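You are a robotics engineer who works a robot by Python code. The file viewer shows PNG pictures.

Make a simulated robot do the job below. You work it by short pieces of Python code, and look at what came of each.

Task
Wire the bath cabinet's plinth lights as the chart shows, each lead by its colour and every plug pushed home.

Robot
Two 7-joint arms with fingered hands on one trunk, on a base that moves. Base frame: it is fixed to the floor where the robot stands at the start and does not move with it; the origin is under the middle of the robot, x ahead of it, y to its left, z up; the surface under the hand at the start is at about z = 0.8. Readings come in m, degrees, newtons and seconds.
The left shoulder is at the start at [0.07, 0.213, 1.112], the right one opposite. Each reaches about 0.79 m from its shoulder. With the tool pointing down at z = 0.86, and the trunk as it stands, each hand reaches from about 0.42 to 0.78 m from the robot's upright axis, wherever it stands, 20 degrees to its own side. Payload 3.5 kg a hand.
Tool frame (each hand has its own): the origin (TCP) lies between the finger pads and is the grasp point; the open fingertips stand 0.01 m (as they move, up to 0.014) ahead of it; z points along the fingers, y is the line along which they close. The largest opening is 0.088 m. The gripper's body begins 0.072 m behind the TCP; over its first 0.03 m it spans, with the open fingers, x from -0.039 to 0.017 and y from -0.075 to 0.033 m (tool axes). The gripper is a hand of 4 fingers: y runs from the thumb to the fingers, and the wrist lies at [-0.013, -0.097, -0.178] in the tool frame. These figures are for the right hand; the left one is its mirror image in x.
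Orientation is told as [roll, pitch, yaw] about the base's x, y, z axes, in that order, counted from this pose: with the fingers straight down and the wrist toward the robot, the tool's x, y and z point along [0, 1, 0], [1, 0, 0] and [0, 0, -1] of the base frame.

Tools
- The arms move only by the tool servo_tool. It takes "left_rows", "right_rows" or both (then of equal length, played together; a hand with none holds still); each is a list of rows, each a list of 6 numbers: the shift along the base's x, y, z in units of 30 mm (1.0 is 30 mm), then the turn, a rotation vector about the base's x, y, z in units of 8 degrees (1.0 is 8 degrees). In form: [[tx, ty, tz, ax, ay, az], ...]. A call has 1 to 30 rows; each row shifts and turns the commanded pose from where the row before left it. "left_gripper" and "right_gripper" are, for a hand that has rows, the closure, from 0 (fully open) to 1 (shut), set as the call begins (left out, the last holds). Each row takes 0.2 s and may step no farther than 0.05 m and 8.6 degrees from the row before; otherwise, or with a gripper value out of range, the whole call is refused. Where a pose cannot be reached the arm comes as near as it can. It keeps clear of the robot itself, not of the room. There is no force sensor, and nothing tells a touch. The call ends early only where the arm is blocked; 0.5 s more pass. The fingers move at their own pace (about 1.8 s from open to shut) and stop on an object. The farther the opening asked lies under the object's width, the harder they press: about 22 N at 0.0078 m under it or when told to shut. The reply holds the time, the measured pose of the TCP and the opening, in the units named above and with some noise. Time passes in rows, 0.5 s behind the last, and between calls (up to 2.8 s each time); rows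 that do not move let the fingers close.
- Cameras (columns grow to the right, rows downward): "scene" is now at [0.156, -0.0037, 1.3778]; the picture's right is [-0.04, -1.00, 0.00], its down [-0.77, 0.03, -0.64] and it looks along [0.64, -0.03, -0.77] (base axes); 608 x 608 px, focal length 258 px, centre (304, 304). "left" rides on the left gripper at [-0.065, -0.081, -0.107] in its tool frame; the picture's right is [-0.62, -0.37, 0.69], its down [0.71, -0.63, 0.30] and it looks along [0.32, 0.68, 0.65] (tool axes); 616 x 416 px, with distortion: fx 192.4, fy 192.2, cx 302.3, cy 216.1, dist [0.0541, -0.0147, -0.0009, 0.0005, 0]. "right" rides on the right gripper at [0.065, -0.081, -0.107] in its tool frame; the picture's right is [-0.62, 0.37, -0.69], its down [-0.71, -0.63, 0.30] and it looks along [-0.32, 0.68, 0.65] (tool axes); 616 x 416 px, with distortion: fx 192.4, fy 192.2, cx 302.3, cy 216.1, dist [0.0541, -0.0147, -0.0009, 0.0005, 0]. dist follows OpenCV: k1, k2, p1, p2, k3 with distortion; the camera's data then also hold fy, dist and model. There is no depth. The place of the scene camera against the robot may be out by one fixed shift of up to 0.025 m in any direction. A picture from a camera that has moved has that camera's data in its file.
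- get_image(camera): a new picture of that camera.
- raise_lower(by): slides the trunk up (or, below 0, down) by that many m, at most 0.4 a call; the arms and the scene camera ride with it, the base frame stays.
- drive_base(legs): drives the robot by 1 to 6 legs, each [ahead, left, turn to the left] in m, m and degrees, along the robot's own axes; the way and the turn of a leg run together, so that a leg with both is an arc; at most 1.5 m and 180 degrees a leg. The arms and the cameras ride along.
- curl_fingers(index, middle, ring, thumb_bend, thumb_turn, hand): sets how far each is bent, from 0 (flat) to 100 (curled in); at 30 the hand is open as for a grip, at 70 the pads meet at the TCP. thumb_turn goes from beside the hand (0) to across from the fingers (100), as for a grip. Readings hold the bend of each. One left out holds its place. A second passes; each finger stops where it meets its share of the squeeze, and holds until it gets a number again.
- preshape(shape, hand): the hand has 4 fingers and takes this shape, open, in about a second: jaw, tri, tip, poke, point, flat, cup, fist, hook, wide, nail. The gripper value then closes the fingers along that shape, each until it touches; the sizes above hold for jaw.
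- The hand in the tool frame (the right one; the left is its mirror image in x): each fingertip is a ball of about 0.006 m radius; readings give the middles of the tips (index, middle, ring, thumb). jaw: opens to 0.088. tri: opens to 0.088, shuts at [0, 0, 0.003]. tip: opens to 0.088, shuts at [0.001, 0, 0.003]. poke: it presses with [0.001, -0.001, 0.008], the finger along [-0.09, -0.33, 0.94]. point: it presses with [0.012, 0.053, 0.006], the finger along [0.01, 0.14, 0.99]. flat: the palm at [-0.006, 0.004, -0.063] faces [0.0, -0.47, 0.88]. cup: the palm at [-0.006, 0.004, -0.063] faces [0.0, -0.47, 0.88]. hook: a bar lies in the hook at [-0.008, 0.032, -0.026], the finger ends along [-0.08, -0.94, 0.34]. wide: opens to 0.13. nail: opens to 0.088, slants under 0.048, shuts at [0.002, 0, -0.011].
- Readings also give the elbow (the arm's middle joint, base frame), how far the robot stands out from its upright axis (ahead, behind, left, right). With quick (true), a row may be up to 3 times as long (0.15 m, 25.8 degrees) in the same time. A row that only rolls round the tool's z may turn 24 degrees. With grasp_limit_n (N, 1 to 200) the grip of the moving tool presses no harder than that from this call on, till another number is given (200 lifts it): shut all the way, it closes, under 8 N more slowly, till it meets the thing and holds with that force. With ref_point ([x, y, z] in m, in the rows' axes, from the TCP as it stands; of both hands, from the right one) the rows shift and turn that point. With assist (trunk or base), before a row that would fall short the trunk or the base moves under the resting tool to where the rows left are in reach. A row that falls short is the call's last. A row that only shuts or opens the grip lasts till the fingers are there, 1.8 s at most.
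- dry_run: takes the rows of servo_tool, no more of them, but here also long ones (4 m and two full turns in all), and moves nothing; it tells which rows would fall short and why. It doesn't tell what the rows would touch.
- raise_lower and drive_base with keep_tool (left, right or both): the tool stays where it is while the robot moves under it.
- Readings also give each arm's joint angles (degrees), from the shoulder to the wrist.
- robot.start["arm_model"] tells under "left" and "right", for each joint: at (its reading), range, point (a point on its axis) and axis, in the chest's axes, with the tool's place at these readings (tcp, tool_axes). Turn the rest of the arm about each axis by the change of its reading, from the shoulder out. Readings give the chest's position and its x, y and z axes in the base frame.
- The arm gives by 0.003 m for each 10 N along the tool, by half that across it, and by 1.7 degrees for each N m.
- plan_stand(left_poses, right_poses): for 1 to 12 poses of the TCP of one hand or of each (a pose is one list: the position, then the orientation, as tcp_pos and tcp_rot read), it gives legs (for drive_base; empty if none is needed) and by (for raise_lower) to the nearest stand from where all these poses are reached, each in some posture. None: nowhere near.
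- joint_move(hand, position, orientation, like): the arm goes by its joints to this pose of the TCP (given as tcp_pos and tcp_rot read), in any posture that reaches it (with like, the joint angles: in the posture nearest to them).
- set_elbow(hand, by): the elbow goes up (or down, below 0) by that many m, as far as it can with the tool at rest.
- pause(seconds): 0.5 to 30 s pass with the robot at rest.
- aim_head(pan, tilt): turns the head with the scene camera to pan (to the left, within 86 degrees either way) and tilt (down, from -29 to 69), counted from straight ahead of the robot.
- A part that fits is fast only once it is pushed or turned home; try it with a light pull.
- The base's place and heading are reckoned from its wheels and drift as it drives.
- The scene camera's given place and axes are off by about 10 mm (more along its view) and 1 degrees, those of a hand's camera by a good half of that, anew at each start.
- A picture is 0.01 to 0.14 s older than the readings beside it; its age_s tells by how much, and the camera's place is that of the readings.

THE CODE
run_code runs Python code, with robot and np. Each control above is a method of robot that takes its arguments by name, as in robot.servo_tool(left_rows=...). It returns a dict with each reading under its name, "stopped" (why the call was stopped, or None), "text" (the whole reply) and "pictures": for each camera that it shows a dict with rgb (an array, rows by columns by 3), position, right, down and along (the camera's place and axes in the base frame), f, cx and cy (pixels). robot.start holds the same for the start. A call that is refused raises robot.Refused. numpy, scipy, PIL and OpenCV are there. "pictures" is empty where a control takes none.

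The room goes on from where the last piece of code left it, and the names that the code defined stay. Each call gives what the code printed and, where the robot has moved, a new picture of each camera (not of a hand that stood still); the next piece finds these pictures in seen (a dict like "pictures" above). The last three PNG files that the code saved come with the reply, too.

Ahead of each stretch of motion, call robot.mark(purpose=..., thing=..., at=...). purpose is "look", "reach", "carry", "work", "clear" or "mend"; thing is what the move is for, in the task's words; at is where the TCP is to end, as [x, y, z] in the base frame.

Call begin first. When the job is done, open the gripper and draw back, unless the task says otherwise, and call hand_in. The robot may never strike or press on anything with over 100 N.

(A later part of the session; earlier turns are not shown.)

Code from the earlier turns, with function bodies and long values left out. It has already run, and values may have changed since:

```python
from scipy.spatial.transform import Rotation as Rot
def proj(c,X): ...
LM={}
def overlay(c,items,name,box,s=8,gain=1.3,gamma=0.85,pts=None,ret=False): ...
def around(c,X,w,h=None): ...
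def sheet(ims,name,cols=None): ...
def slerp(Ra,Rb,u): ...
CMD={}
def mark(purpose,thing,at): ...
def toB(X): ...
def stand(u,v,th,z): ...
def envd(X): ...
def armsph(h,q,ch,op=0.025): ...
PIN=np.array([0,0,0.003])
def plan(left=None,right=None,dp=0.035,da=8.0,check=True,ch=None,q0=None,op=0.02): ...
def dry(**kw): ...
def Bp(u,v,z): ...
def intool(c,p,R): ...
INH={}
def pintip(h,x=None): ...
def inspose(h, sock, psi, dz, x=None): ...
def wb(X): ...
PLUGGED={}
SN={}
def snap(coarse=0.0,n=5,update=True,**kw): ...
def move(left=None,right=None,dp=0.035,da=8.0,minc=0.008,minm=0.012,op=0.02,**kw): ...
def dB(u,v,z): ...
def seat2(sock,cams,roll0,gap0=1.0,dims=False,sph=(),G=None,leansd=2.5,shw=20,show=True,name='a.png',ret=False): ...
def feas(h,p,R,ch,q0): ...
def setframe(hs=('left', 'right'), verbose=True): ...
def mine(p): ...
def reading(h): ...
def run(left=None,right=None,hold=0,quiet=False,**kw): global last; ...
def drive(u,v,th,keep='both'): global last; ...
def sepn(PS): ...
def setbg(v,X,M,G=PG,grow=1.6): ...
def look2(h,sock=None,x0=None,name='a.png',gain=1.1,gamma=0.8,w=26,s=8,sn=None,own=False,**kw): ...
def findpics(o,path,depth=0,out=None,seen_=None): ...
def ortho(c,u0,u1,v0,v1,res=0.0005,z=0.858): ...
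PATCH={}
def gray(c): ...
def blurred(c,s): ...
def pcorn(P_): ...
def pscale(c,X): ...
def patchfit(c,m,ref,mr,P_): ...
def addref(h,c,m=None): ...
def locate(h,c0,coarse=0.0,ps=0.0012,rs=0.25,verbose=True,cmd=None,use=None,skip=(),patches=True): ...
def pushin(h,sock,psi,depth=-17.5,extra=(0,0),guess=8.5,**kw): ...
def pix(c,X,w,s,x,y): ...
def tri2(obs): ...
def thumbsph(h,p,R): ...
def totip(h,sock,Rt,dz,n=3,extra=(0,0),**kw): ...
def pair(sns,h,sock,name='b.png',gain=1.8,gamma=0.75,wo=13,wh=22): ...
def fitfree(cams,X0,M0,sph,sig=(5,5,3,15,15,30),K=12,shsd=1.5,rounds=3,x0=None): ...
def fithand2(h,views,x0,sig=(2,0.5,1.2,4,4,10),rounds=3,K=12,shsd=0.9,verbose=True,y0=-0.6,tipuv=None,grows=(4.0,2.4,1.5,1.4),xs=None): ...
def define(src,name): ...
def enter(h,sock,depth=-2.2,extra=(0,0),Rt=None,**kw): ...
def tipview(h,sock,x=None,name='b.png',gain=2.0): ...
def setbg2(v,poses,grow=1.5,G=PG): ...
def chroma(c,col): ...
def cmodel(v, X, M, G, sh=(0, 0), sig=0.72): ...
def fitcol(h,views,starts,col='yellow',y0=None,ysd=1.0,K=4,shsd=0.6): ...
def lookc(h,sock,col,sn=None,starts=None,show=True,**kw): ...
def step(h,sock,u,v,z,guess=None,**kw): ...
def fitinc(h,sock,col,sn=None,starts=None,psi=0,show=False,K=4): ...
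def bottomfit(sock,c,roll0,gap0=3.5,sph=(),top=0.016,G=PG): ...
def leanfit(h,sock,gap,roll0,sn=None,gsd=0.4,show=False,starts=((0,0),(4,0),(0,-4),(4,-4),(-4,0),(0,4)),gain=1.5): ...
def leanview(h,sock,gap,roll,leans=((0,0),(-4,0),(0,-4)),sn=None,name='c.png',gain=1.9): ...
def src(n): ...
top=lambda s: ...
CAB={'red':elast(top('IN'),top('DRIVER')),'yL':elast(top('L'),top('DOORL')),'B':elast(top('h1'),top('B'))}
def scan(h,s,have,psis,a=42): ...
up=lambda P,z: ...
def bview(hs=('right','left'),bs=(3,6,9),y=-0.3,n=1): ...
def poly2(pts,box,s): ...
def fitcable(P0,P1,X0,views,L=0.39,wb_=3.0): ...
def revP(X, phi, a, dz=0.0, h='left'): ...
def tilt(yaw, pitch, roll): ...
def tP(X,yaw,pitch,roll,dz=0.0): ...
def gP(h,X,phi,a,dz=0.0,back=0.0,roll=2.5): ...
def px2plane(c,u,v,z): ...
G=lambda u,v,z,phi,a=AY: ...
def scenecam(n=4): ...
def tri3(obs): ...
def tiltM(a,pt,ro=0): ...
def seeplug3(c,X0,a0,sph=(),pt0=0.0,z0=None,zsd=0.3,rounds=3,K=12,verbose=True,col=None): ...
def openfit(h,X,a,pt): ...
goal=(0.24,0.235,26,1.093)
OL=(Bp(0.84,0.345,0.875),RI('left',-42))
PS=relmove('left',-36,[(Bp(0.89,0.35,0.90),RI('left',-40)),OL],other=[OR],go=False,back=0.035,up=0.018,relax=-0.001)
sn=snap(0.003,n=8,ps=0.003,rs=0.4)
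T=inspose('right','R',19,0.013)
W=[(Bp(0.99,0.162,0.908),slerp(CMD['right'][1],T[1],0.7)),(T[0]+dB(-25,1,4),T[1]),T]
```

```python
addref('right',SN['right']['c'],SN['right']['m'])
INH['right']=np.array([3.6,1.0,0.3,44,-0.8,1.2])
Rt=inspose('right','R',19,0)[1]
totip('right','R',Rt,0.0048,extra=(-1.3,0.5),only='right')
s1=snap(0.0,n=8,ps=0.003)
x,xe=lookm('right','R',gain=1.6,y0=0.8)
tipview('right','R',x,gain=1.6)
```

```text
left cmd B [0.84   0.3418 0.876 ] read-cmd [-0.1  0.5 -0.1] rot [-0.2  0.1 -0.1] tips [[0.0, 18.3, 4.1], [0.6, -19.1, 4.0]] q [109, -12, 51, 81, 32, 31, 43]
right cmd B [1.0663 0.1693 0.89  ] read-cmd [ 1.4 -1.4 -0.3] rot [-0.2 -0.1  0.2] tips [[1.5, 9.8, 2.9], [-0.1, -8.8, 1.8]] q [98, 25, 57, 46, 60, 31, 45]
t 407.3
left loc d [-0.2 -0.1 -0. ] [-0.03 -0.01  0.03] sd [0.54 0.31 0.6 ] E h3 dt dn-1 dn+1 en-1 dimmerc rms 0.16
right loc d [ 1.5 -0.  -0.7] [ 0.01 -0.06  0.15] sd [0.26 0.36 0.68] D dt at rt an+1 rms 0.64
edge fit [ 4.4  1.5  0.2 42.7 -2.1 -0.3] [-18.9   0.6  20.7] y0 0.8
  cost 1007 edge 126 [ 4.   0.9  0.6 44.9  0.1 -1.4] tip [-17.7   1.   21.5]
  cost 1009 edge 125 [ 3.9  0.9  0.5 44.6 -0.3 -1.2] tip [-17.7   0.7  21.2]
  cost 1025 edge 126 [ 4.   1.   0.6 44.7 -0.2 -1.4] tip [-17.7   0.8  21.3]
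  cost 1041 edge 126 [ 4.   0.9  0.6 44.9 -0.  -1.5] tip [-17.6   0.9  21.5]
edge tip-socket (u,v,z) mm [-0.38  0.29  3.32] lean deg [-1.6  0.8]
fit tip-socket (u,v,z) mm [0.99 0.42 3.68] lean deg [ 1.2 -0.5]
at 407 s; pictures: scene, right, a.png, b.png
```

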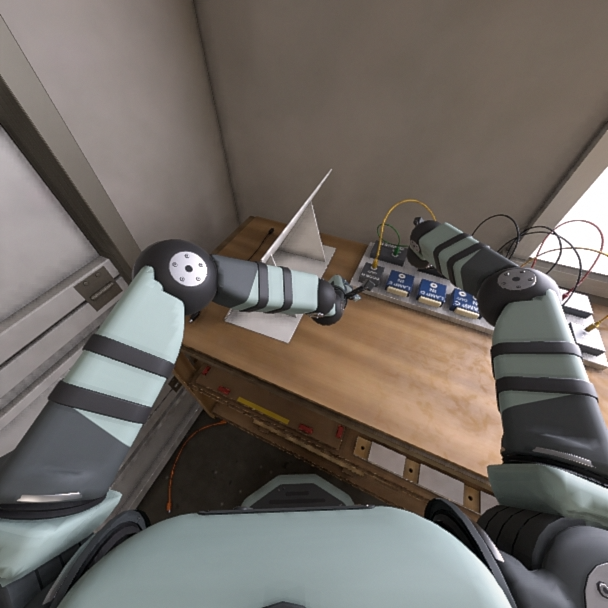

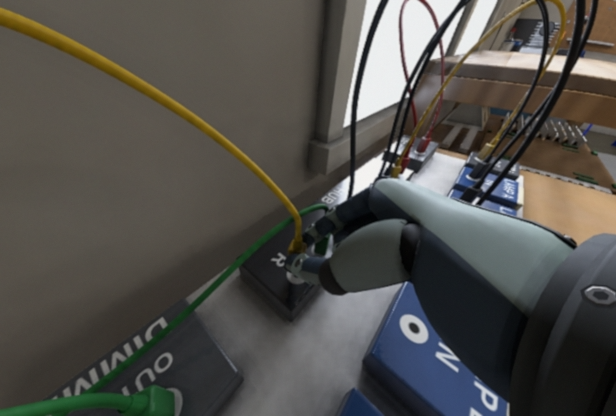

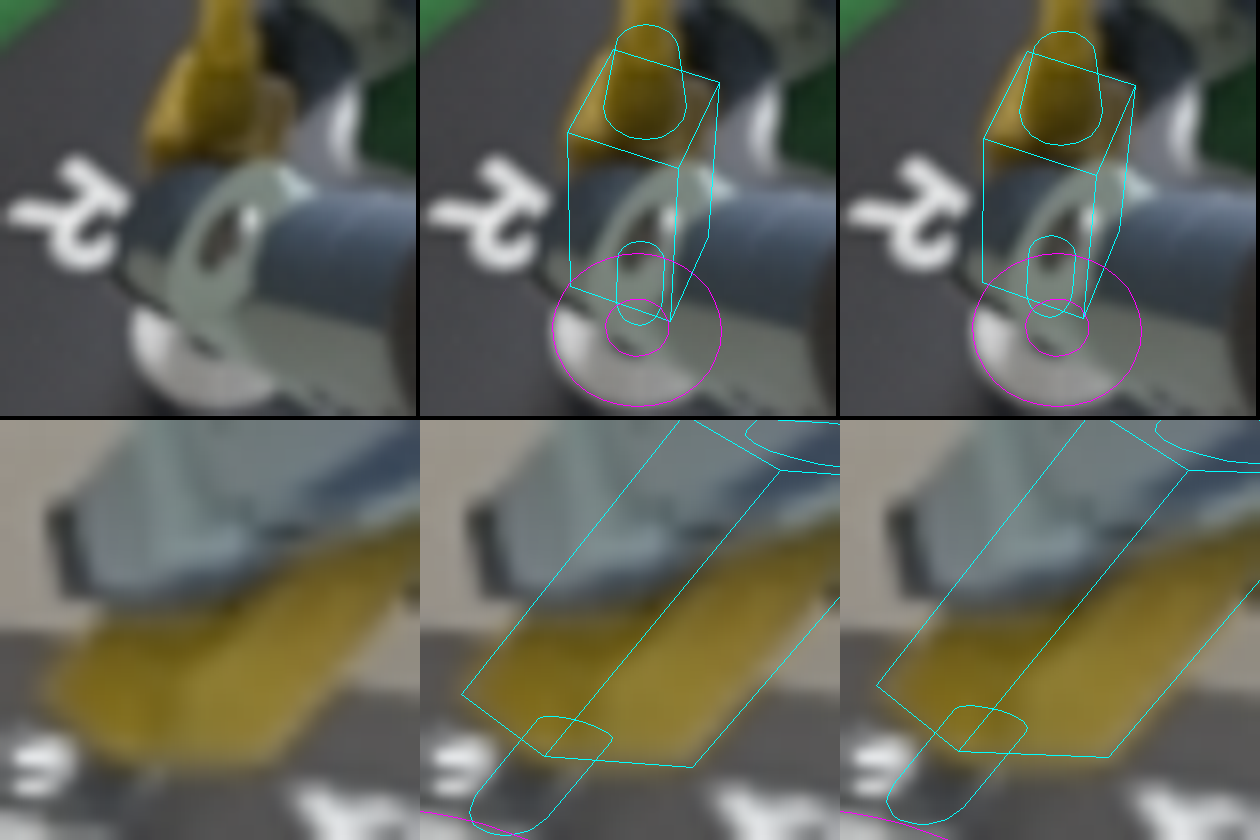

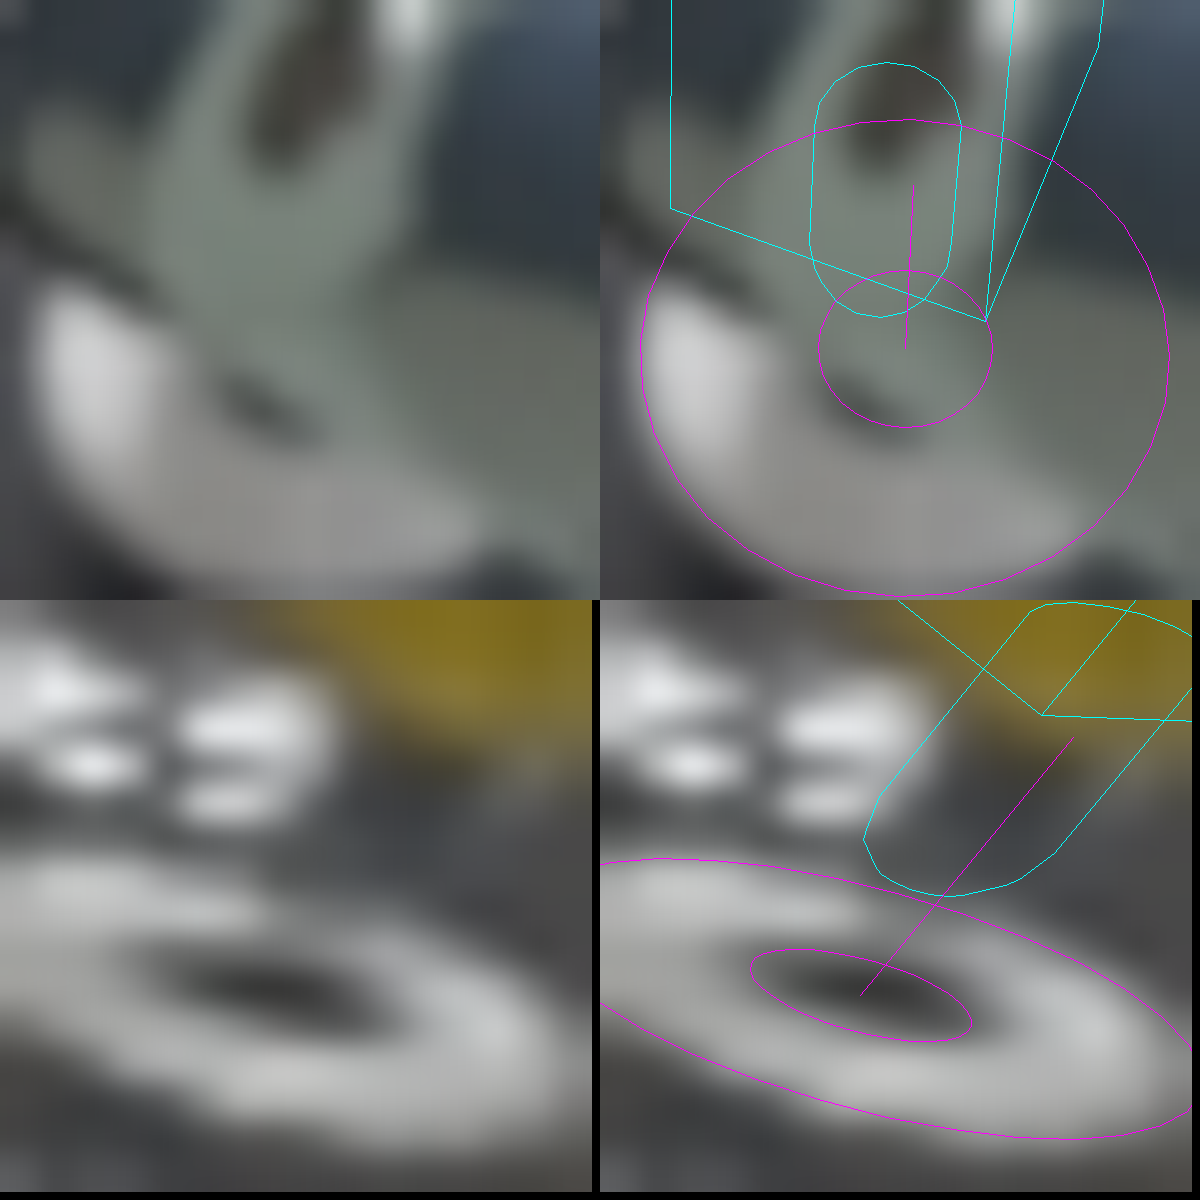

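```python
PALL=dict(PATCH)
def usepatch(drop=()):
    PATCH.clear();PATCH.update({k:v for k,v in PALL.items() if not any(k.startswith(d) for d in drop)})
print(list(PALL.keys()))
usepatch(('At','An','DOORL','DRIVER','Bt','Bn'))
s1=snap(0.0,n=12,ps=0.003)
for o_,e in zip(SN['right']['rings'],SN['right']['er']): print(o_[0],e.round(2),round(o_[2],2))
x=lookc('right','R','yellow',starts=[INH['right'],np.array([4.5,1.5,0.2,43,-2,0.]),np.array([3,1.0,0.5,45,1,0.])],y0=0.9)
leanview('right','R',13,109,leans=((0,0),),gain=1.6)
```

```text
['DOORRt', 'Et', 'Dt', 'Cot', 'Cit', 'Bt', 'At', 'DOORLt', 'DIMMERt', 'Rt', 'DIMt', 'h4t', 'h3t', 'h2t', 'h1t', 'Lt', 'INt', 'DRIVERt', 'An-1', 'An+1', 'Bn-1', 'Bn+1', 'Cin-1', 'Cin+1', 'Dn-1', 'Dn+1', 'En-1', 'En+1', 'DOORLn-1', 'DOORLn+1', 'DOORRn-1', 'DOORRn+1', 'DRIVERn-1', 'DRIVERn+1', 'DIMMERn-1', 'DIMMERn+1', 'HUBn-1', 'HUBn+1', 'DIMMERm', 'DIMMERc']
left loc d [0.1 0.  0. ] [ 0.01  0.01 -0.01] sd [0.52 0.29 0.57] E h3 dt dn-1 dn+1 en-1 doorrn-1 dimmerc rms 0.16
right loc d [-0.  -0.1 -0. ] [ 0.   -0.03 -0.05] sd [0.28 0.46 0.65] D dt rt rms 0.06
D [-0.  0.] 0.1
dt [ 0.01 -0.09] 1.08
rt [ 0.05 -0.11] 0.5
right in hand [  5.8   1.4   1.   45.3   0.1 -17.6  -0.2   0.4] cost 2206 | tip-socket [1.7 0.  1.9] observer shift [-0.4  0.1 -0.3] lean [ 1.6 -0.4]
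at 407 s; pictures: b.png, c.png
```

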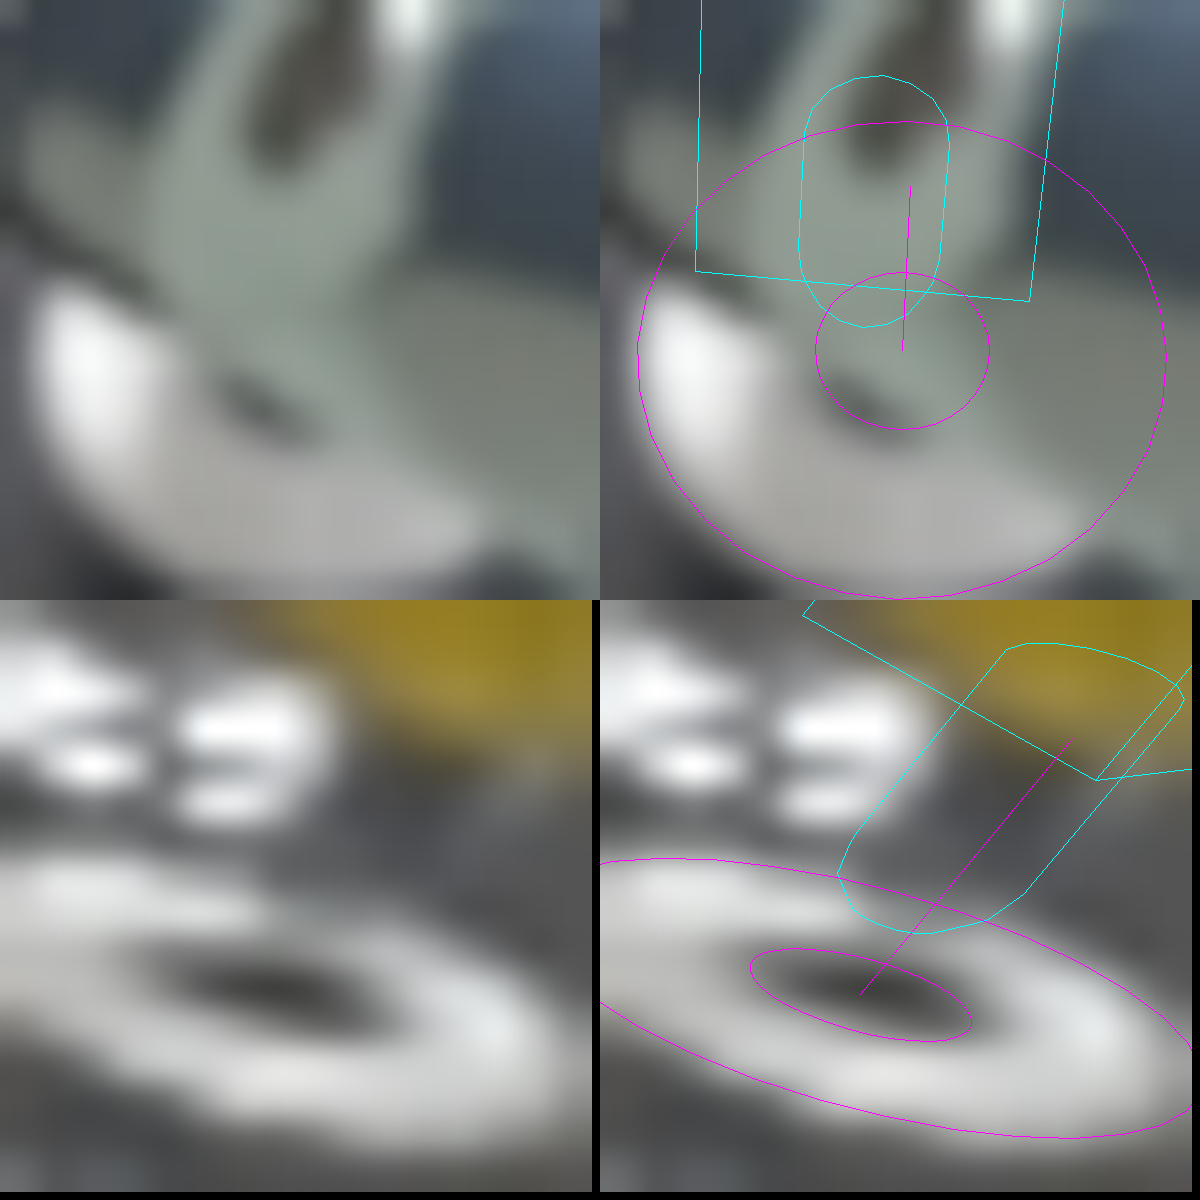

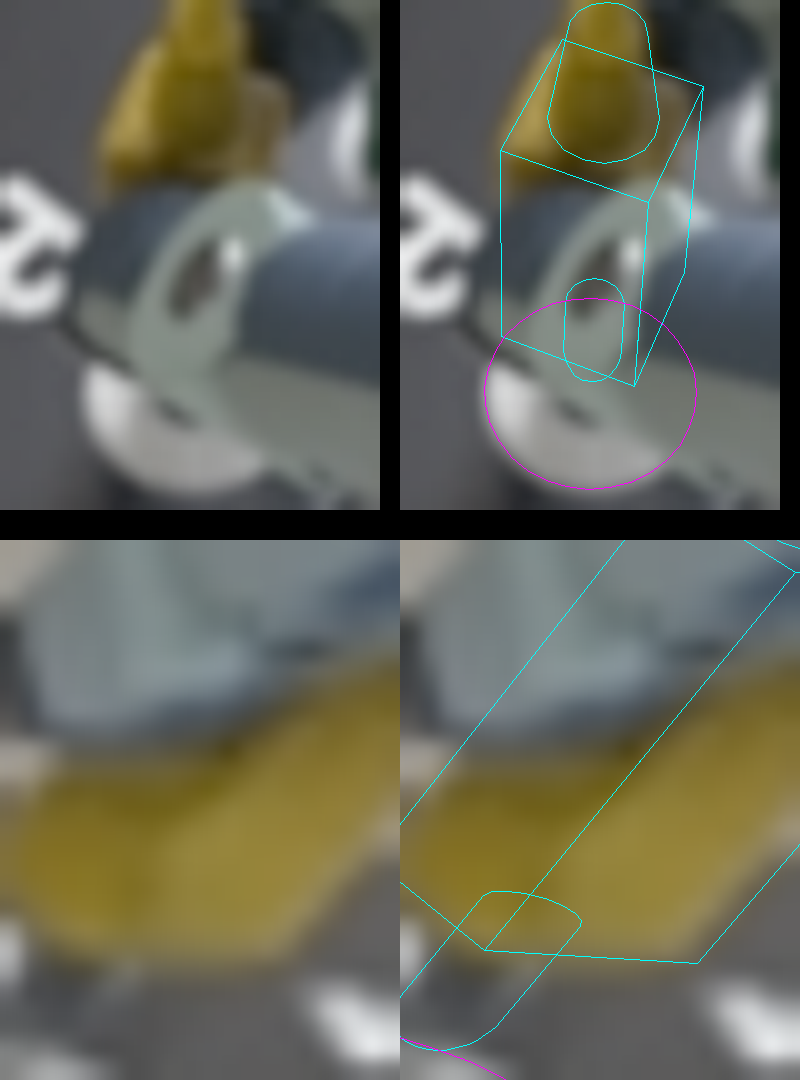

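```python
INH['right']=np.array([4.8,1.3,0.65,44.7,-0.1,-2.]);e=(wb(CMD['right'][0]+CMD['right'][1]@pintip('right')[0])-wb(LM['R']))*1000;print(e)
mark('work','yellow plug into hub R',LM['R']+[0,0,0.019])
s2=enter('right','R',-3.2,extra=(e[0]-1.3,e[1]+0.3),only='right')
pair([s1,s2],'right','R',gain=1.7)
```

```text
[ 1.0708 -0.0266  2.879 ]
t 408.2
from tip [ 1.1 -0.   2.9] cmd tcp [-3.4  0.6 25.2] true [-3.   0.6 26.9] lag [ 0.4 -0.   1.7] tip if rigid [ 0.2  0.2 -1.5] marks ['D', 'rt'] [[1.5, 9.8, 2.9], [-0.1, -8.8, 1.8]] t 408.2
at 409 s; pictures: scene, right, b.png
```

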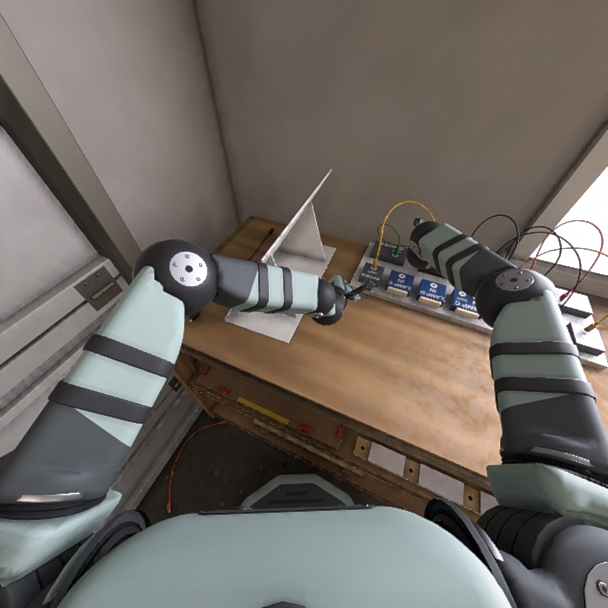

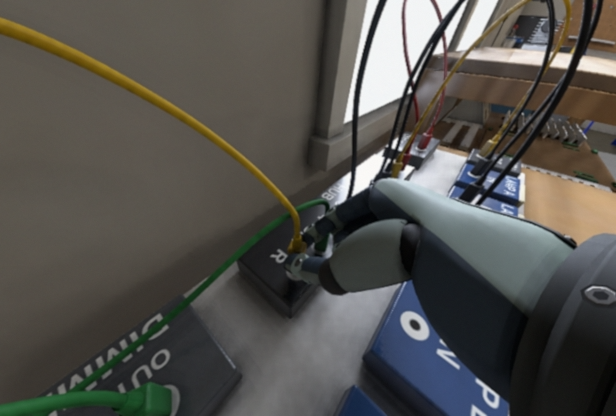

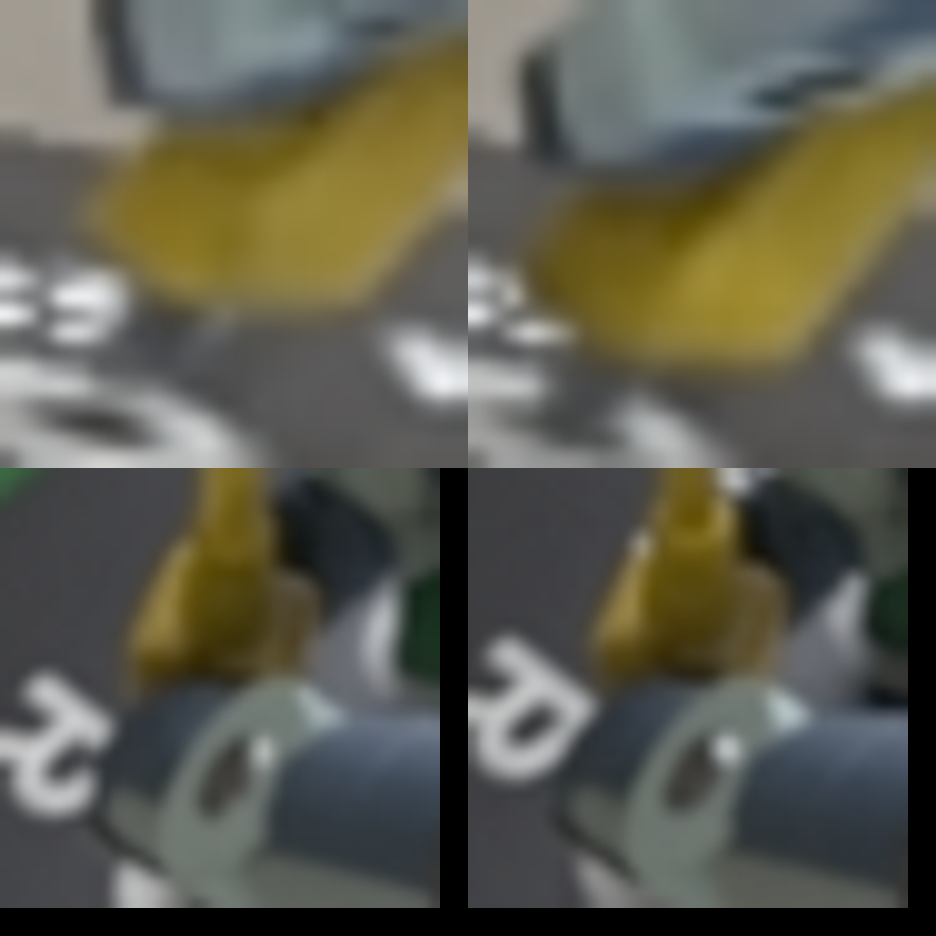

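```python
s3=step('right','R',-0.3,0.7,-3.8,only='right',right_gripper=1,grasp_limit_n=16)
def pair2(sns,h,sock,name='b.png',gain=1.7):
    o_='left' if h=='right' else 'right';ims=[]
    for sn in sns:
        c=sn[o_]['c'];pts=proj(c,np.array([LM[sock]+[a,b,z] for a in(-.009,.009) for b in(-.009,.009) for z in(0,0.026)]));lo=pts.min(0)-2;hi=pts.max(0)+2;s=int(460/(hi-lo).max())
        ims.append(overlay(c,[],'',(*lo,*hi),s,gain=gain,gamma=0.75,ret=True))
    for sn in sns:
        v=intool(sn[h]['c'],sn[h]['p'],sn[h]['R']);ims.append(overlay(v,[],'',around(v,PIN,23),10,gain=gain*0.8,gamma=0.75,ret=True))
    sheet(ims,name,len(sns))
pair2([s1,s2,s3],'right','R')
leanview('right','R',5.5,109,leans=((0,0),(0,-4),(4,0)),gain=1.6)
```

```text
t 409.4
cmd tcp [-3.7  1.3 21.4] true [-3.7  1.2 24.3] lag [-0.  -0.1  2.9] 2 marks [[0.7, 8.9, 3.5], [-0.1, -8.8, 1.8]] t 409.4
at 410 s; pictures: scene, b.png, c.png
```

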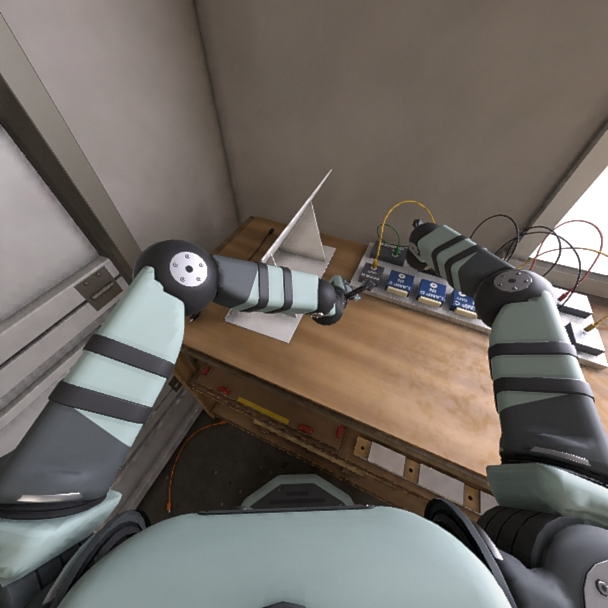

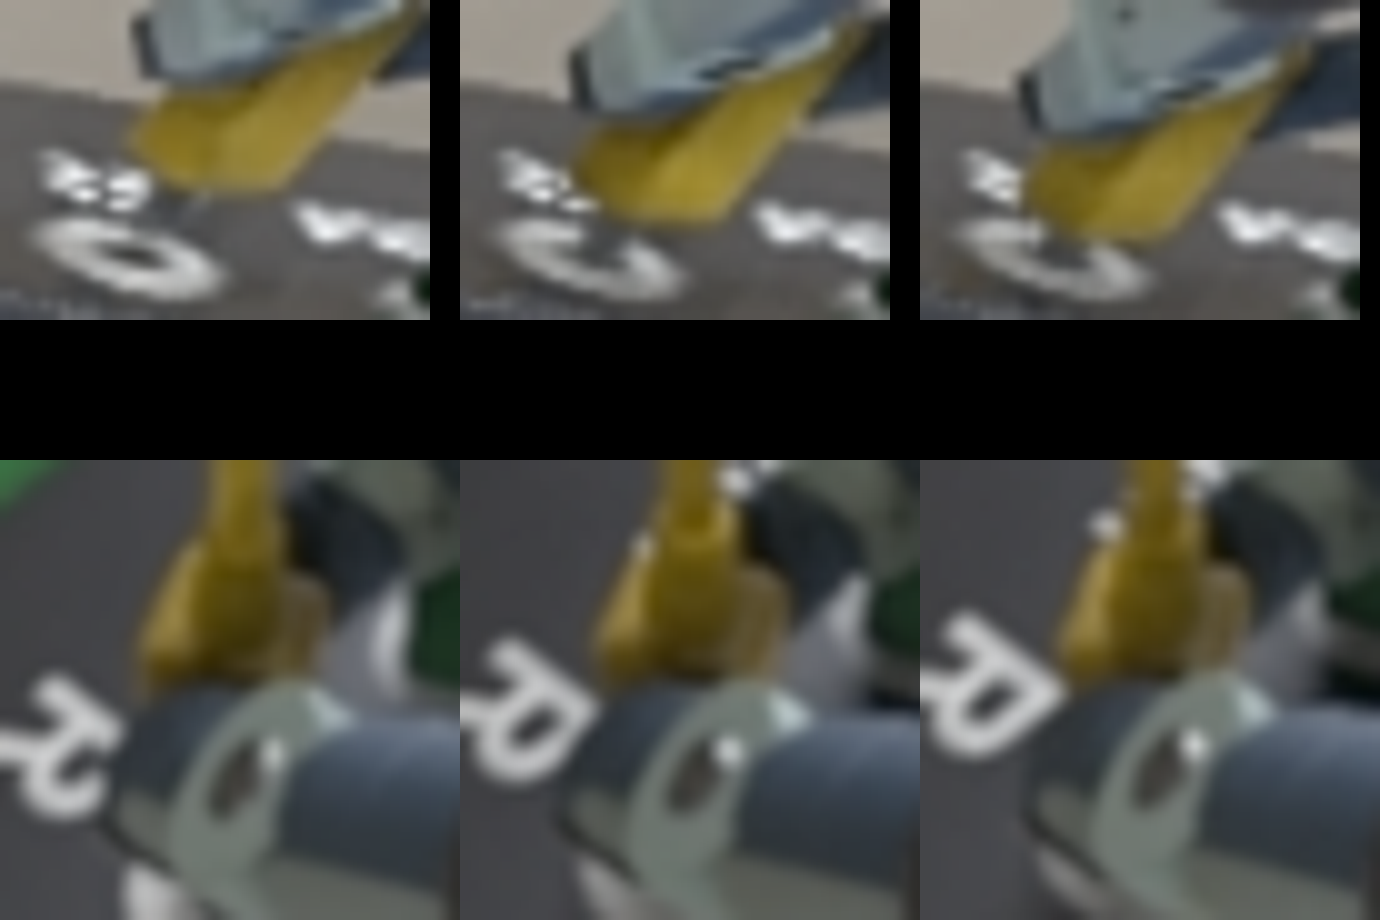

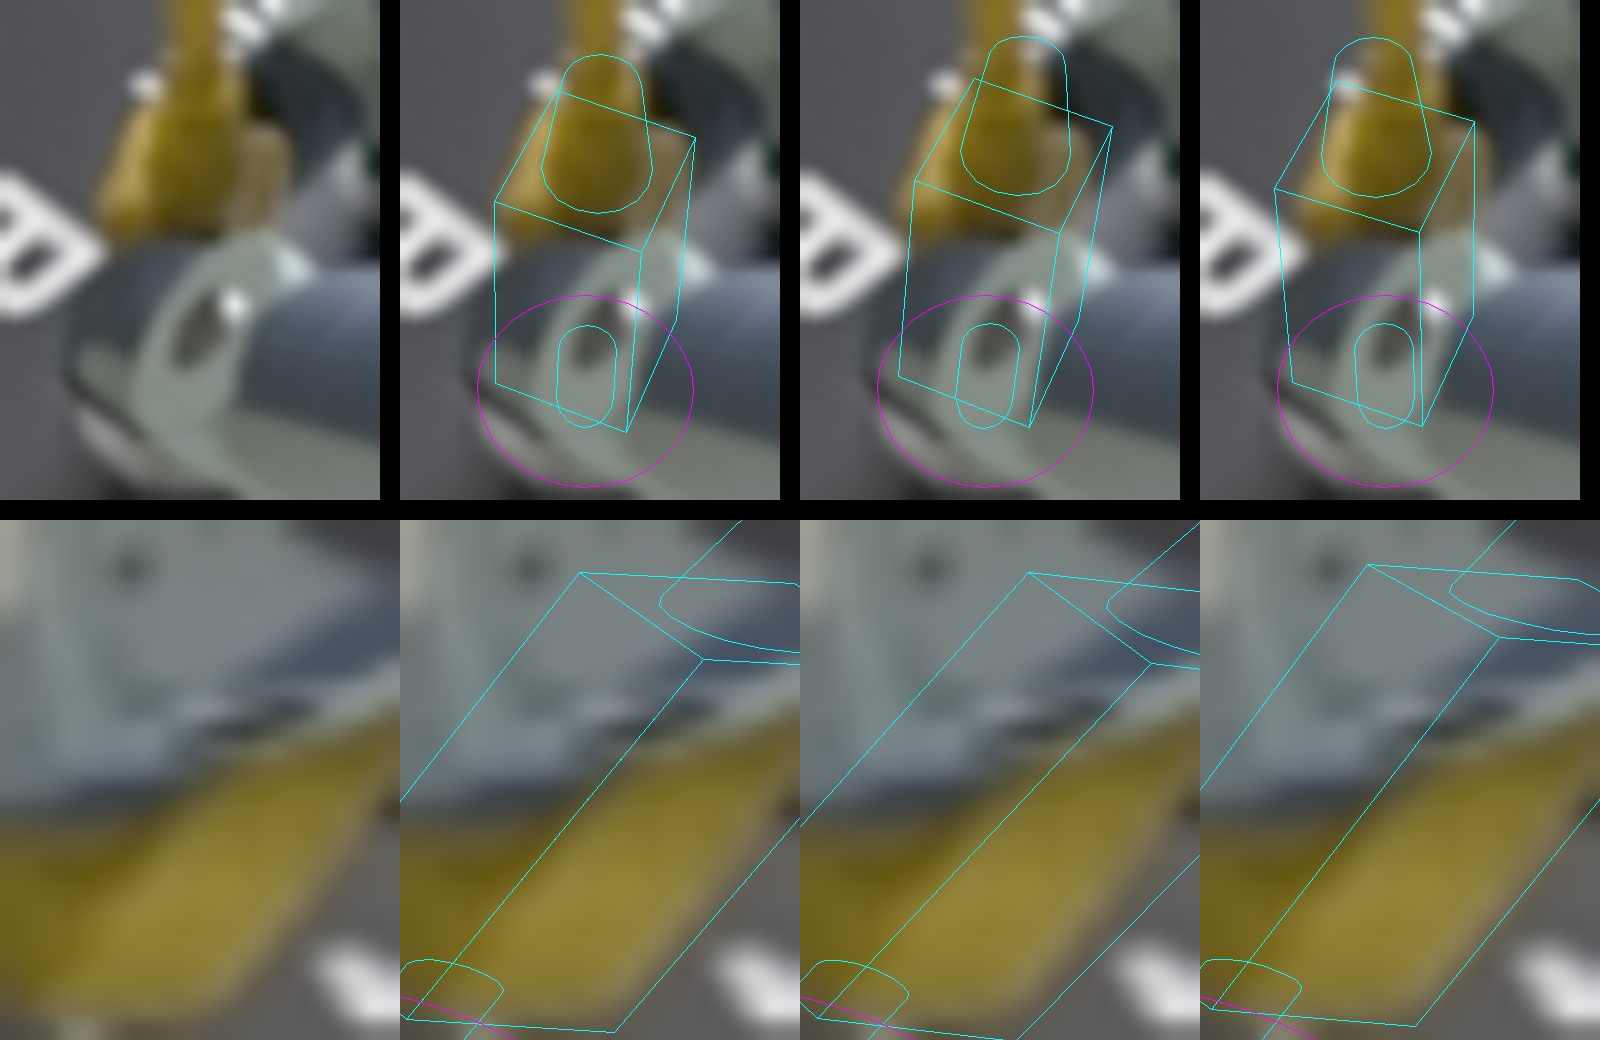

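```python
s4=stroke('right','R',-0.3,1.0,-13.0)
pair2([s2,s3,s4],'right','R')
leanview('right','R',1.0,109,leans=((0,0),(0,-4),(4,0)),gain=1.6)
```

```text
t 410.6
cmd tcp [-4.   2.3  8.4] true [-4.2  0.3 17.7] lag [-0.2 -2.   9.3] 2 marks [[0.7, 8.9, 3.5], [2.2, -7.6, 2.2]] t 410.6
at 411 s; pictures: scene, right, b.png, c.png
```

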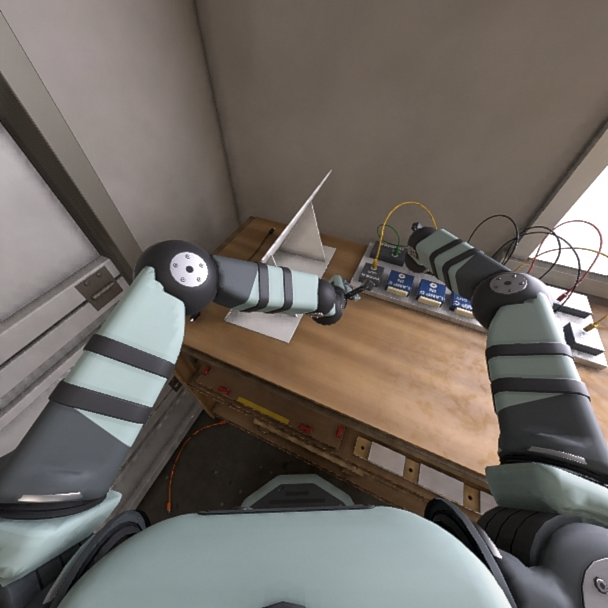

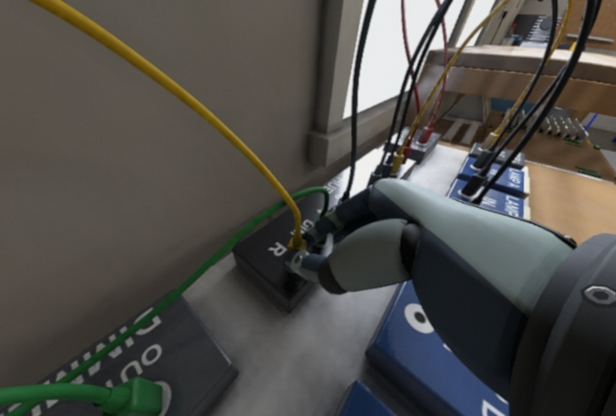

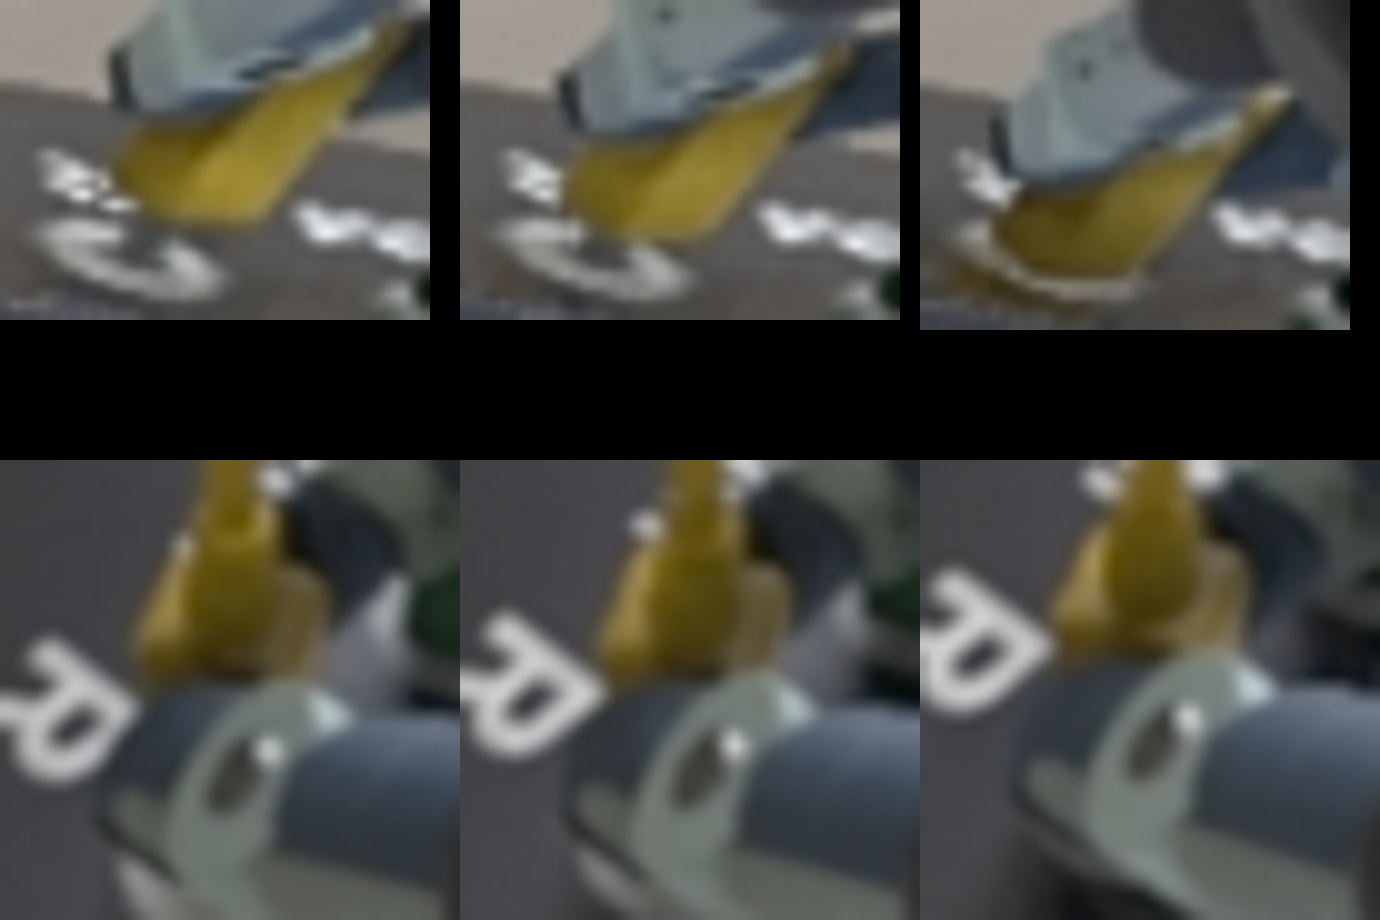

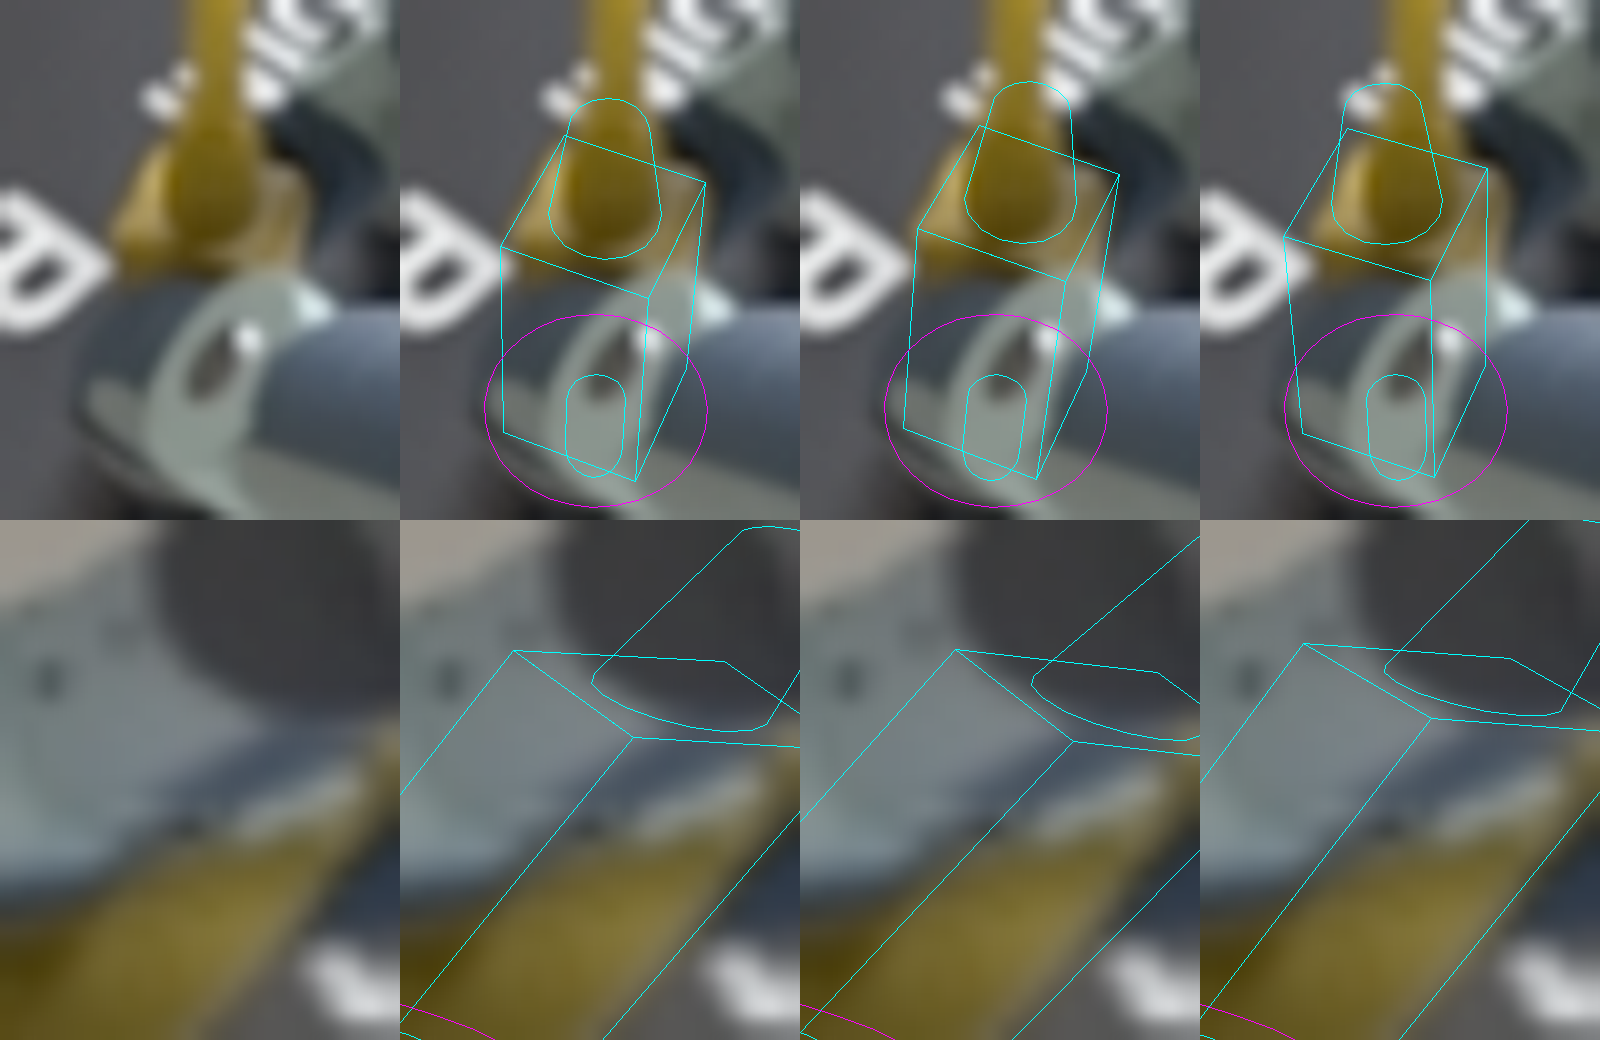

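```python
s5=step('right','R',0.2,-1.5,12.6,guess=1.0,only='right')
pair2([s3,s4,s5],'right','R')
```

```text
t 411.7
cmd tcp [-3.8  0.8 21. ] true [-3.2 -0.  18.5] lag [ 0.6 -0.8 -2.5] 1 marks [[0.7, 8.9, 3.5], [0.2, -8.8, 1.6]] t 411.7
at 412 s; pictures: scene, b.png
```

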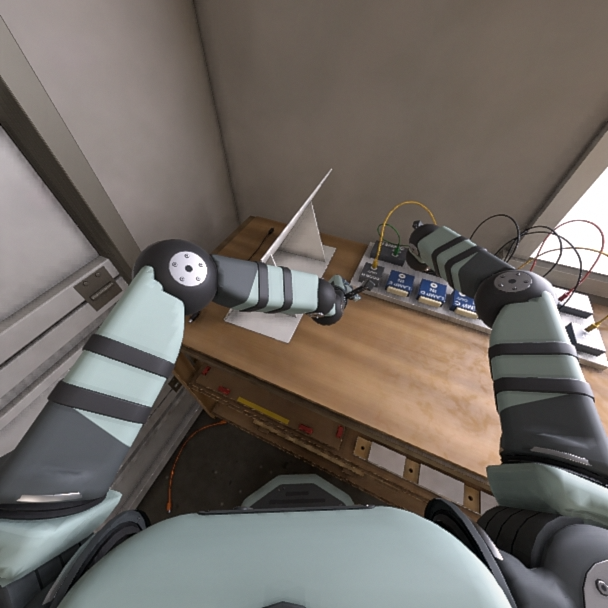

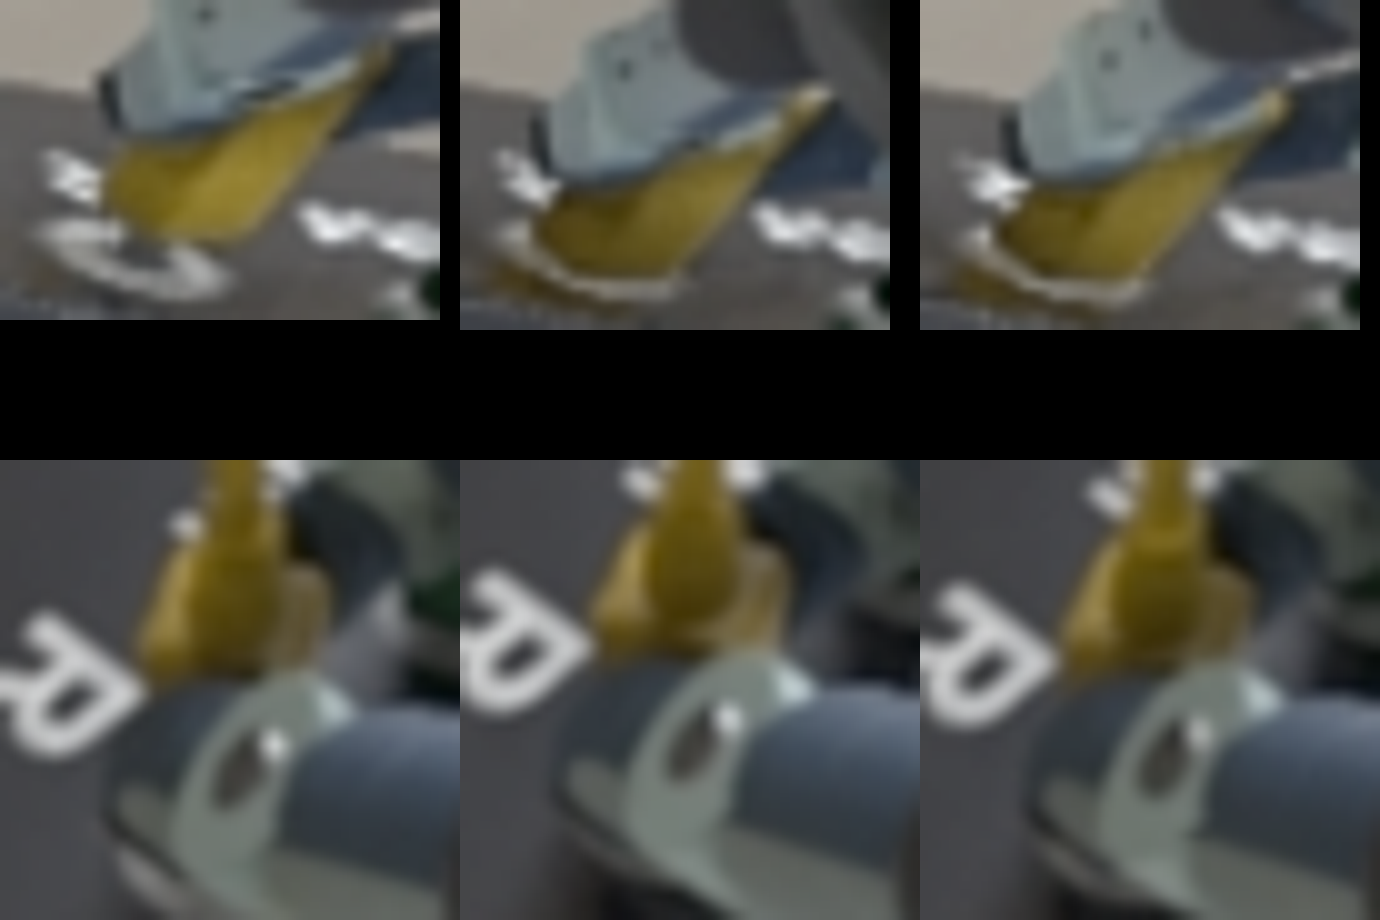

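```python
PLUGGED['R']='yellow';CAB['yR']=elast(LM['R']+[0,0,0.034],LM['DOORR']+[0,0,0.034])
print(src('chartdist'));print({k:toB(globals()[k]).round(3) for k in('cb0','cb1','ct0','ct1') if k in globals()})
Xk=Bp(0.623,0.72,0.8184)
q00=np.array([122,23,27,117,66,25,80.])
for st in((0.237,0.227,26.5),(0.2,0.25,15),(0.2,0.3,10),(0.18,0.2,10),(0.2,0.2,0)):
  ch=stand(*st,1.096);o_=[]
  for a in(-20,-30,-40,-50):
    ok,q,mg=feas('left',*gP('left',Xk,183,a),ch,q00);X,r_=armsph('left',q,ch,0.03);D=envd(X)
    o_.append((a,int(mg) if ok else None,(D['chart']-r_).min().round(3),int((D['chart']-r_).argmin()),(D['table']-r_)[4:].min().round(3)))
  print(st,o_,q.round(0))
```

```text
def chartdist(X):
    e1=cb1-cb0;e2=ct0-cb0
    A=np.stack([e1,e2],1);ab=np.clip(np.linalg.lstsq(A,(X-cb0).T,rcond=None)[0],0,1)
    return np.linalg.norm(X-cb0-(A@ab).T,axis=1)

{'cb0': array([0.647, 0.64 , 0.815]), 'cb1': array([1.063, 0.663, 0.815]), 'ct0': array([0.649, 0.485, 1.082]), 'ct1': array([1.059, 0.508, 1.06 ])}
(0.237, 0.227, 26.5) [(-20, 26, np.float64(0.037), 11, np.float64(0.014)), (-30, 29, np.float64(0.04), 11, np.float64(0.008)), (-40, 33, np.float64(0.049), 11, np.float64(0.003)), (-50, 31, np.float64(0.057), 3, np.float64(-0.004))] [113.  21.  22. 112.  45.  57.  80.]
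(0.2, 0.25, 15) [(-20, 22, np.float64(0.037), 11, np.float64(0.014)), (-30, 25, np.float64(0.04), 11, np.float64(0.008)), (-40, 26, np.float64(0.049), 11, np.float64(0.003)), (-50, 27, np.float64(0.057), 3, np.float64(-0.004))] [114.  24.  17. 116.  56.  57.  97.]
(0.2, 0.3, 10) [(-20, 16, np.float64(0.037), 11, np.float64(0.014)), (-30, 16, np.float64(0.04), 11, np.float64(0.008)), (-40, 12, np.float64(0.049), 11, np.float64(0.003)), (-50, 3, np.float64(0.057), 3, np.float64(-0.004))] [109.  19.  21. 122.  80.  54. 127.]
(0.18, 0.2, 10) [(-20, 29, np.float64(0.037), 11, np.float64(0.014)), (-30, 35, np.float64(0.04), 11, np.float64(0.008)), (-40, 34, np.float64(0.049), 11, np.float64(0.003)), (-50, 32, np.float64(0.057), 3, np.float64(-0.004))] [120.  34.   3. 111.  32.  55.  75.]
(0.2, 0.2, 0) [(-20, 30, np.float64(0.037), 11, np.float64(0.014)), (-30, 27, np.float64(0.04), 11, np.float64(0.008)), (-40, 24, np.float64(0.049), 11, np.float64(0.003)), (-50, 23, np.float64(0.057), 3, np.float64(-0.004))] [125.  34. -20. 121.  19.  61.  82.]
at 412 s; pictures: none, as the robot has not moved
```

```python
AK=-24
HK=gP('left',Xk,183,AK,dz=0.07,back=0.001)
R0=CMD['left'][1];sl=lambda f:slerp(R0,HK[1],f)
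print(np.degrees(Rot.from_matrix(HK[1]@R0.T).magnitude()))
for W in ([(Bp(0.70,0.36,0.91),sl(0.2)),(Bp(0.585,0.47,0.93),sl(0.5)),(Bp(0.575,0.63,0.925),sl(0.85)),HK],
          [(Bp(0.76,0.35,1.0),sl(0.15)),(Bp(0.68,0.42,1.12),sl(0.4)),(Bp(0.61,0.58,1.09),sl(0.75)),HK]):
    PS=plan(left=W,dp=0.045,op=0.025);dry(**PS)
```

```text
50.97079666667878
left rows 14 ikerr [0.004 1.409] clear (0.037, 'stand', 11, 14) end (0.037, 'stand', 11) q [123, 28, 43, 107, 71, 23, 58] min [109, -12, 43, 80, 32, 20, 42] max [132, 29, 64, 141, 81, 37, 106]
left cables (0.14, 'yR', 0, 1)
mutual (0.076, 0)
every row is in reach
left rows 18 ikerr [0.    0.001] clear (0.037, 'stand', 11, 18) end (0.037, 'stand', 11) q [124, 28, 42, 107, 70, 22, 58] min [109, -12, 42, 80, 32, -6, 42] max [151, 29, 75, 120, 81, 31, 65]
left cables (0.131, 'yR', 0, 1)
mutual (0.074, 1)
every row is in reach
at 412 s; pictures: scene
```

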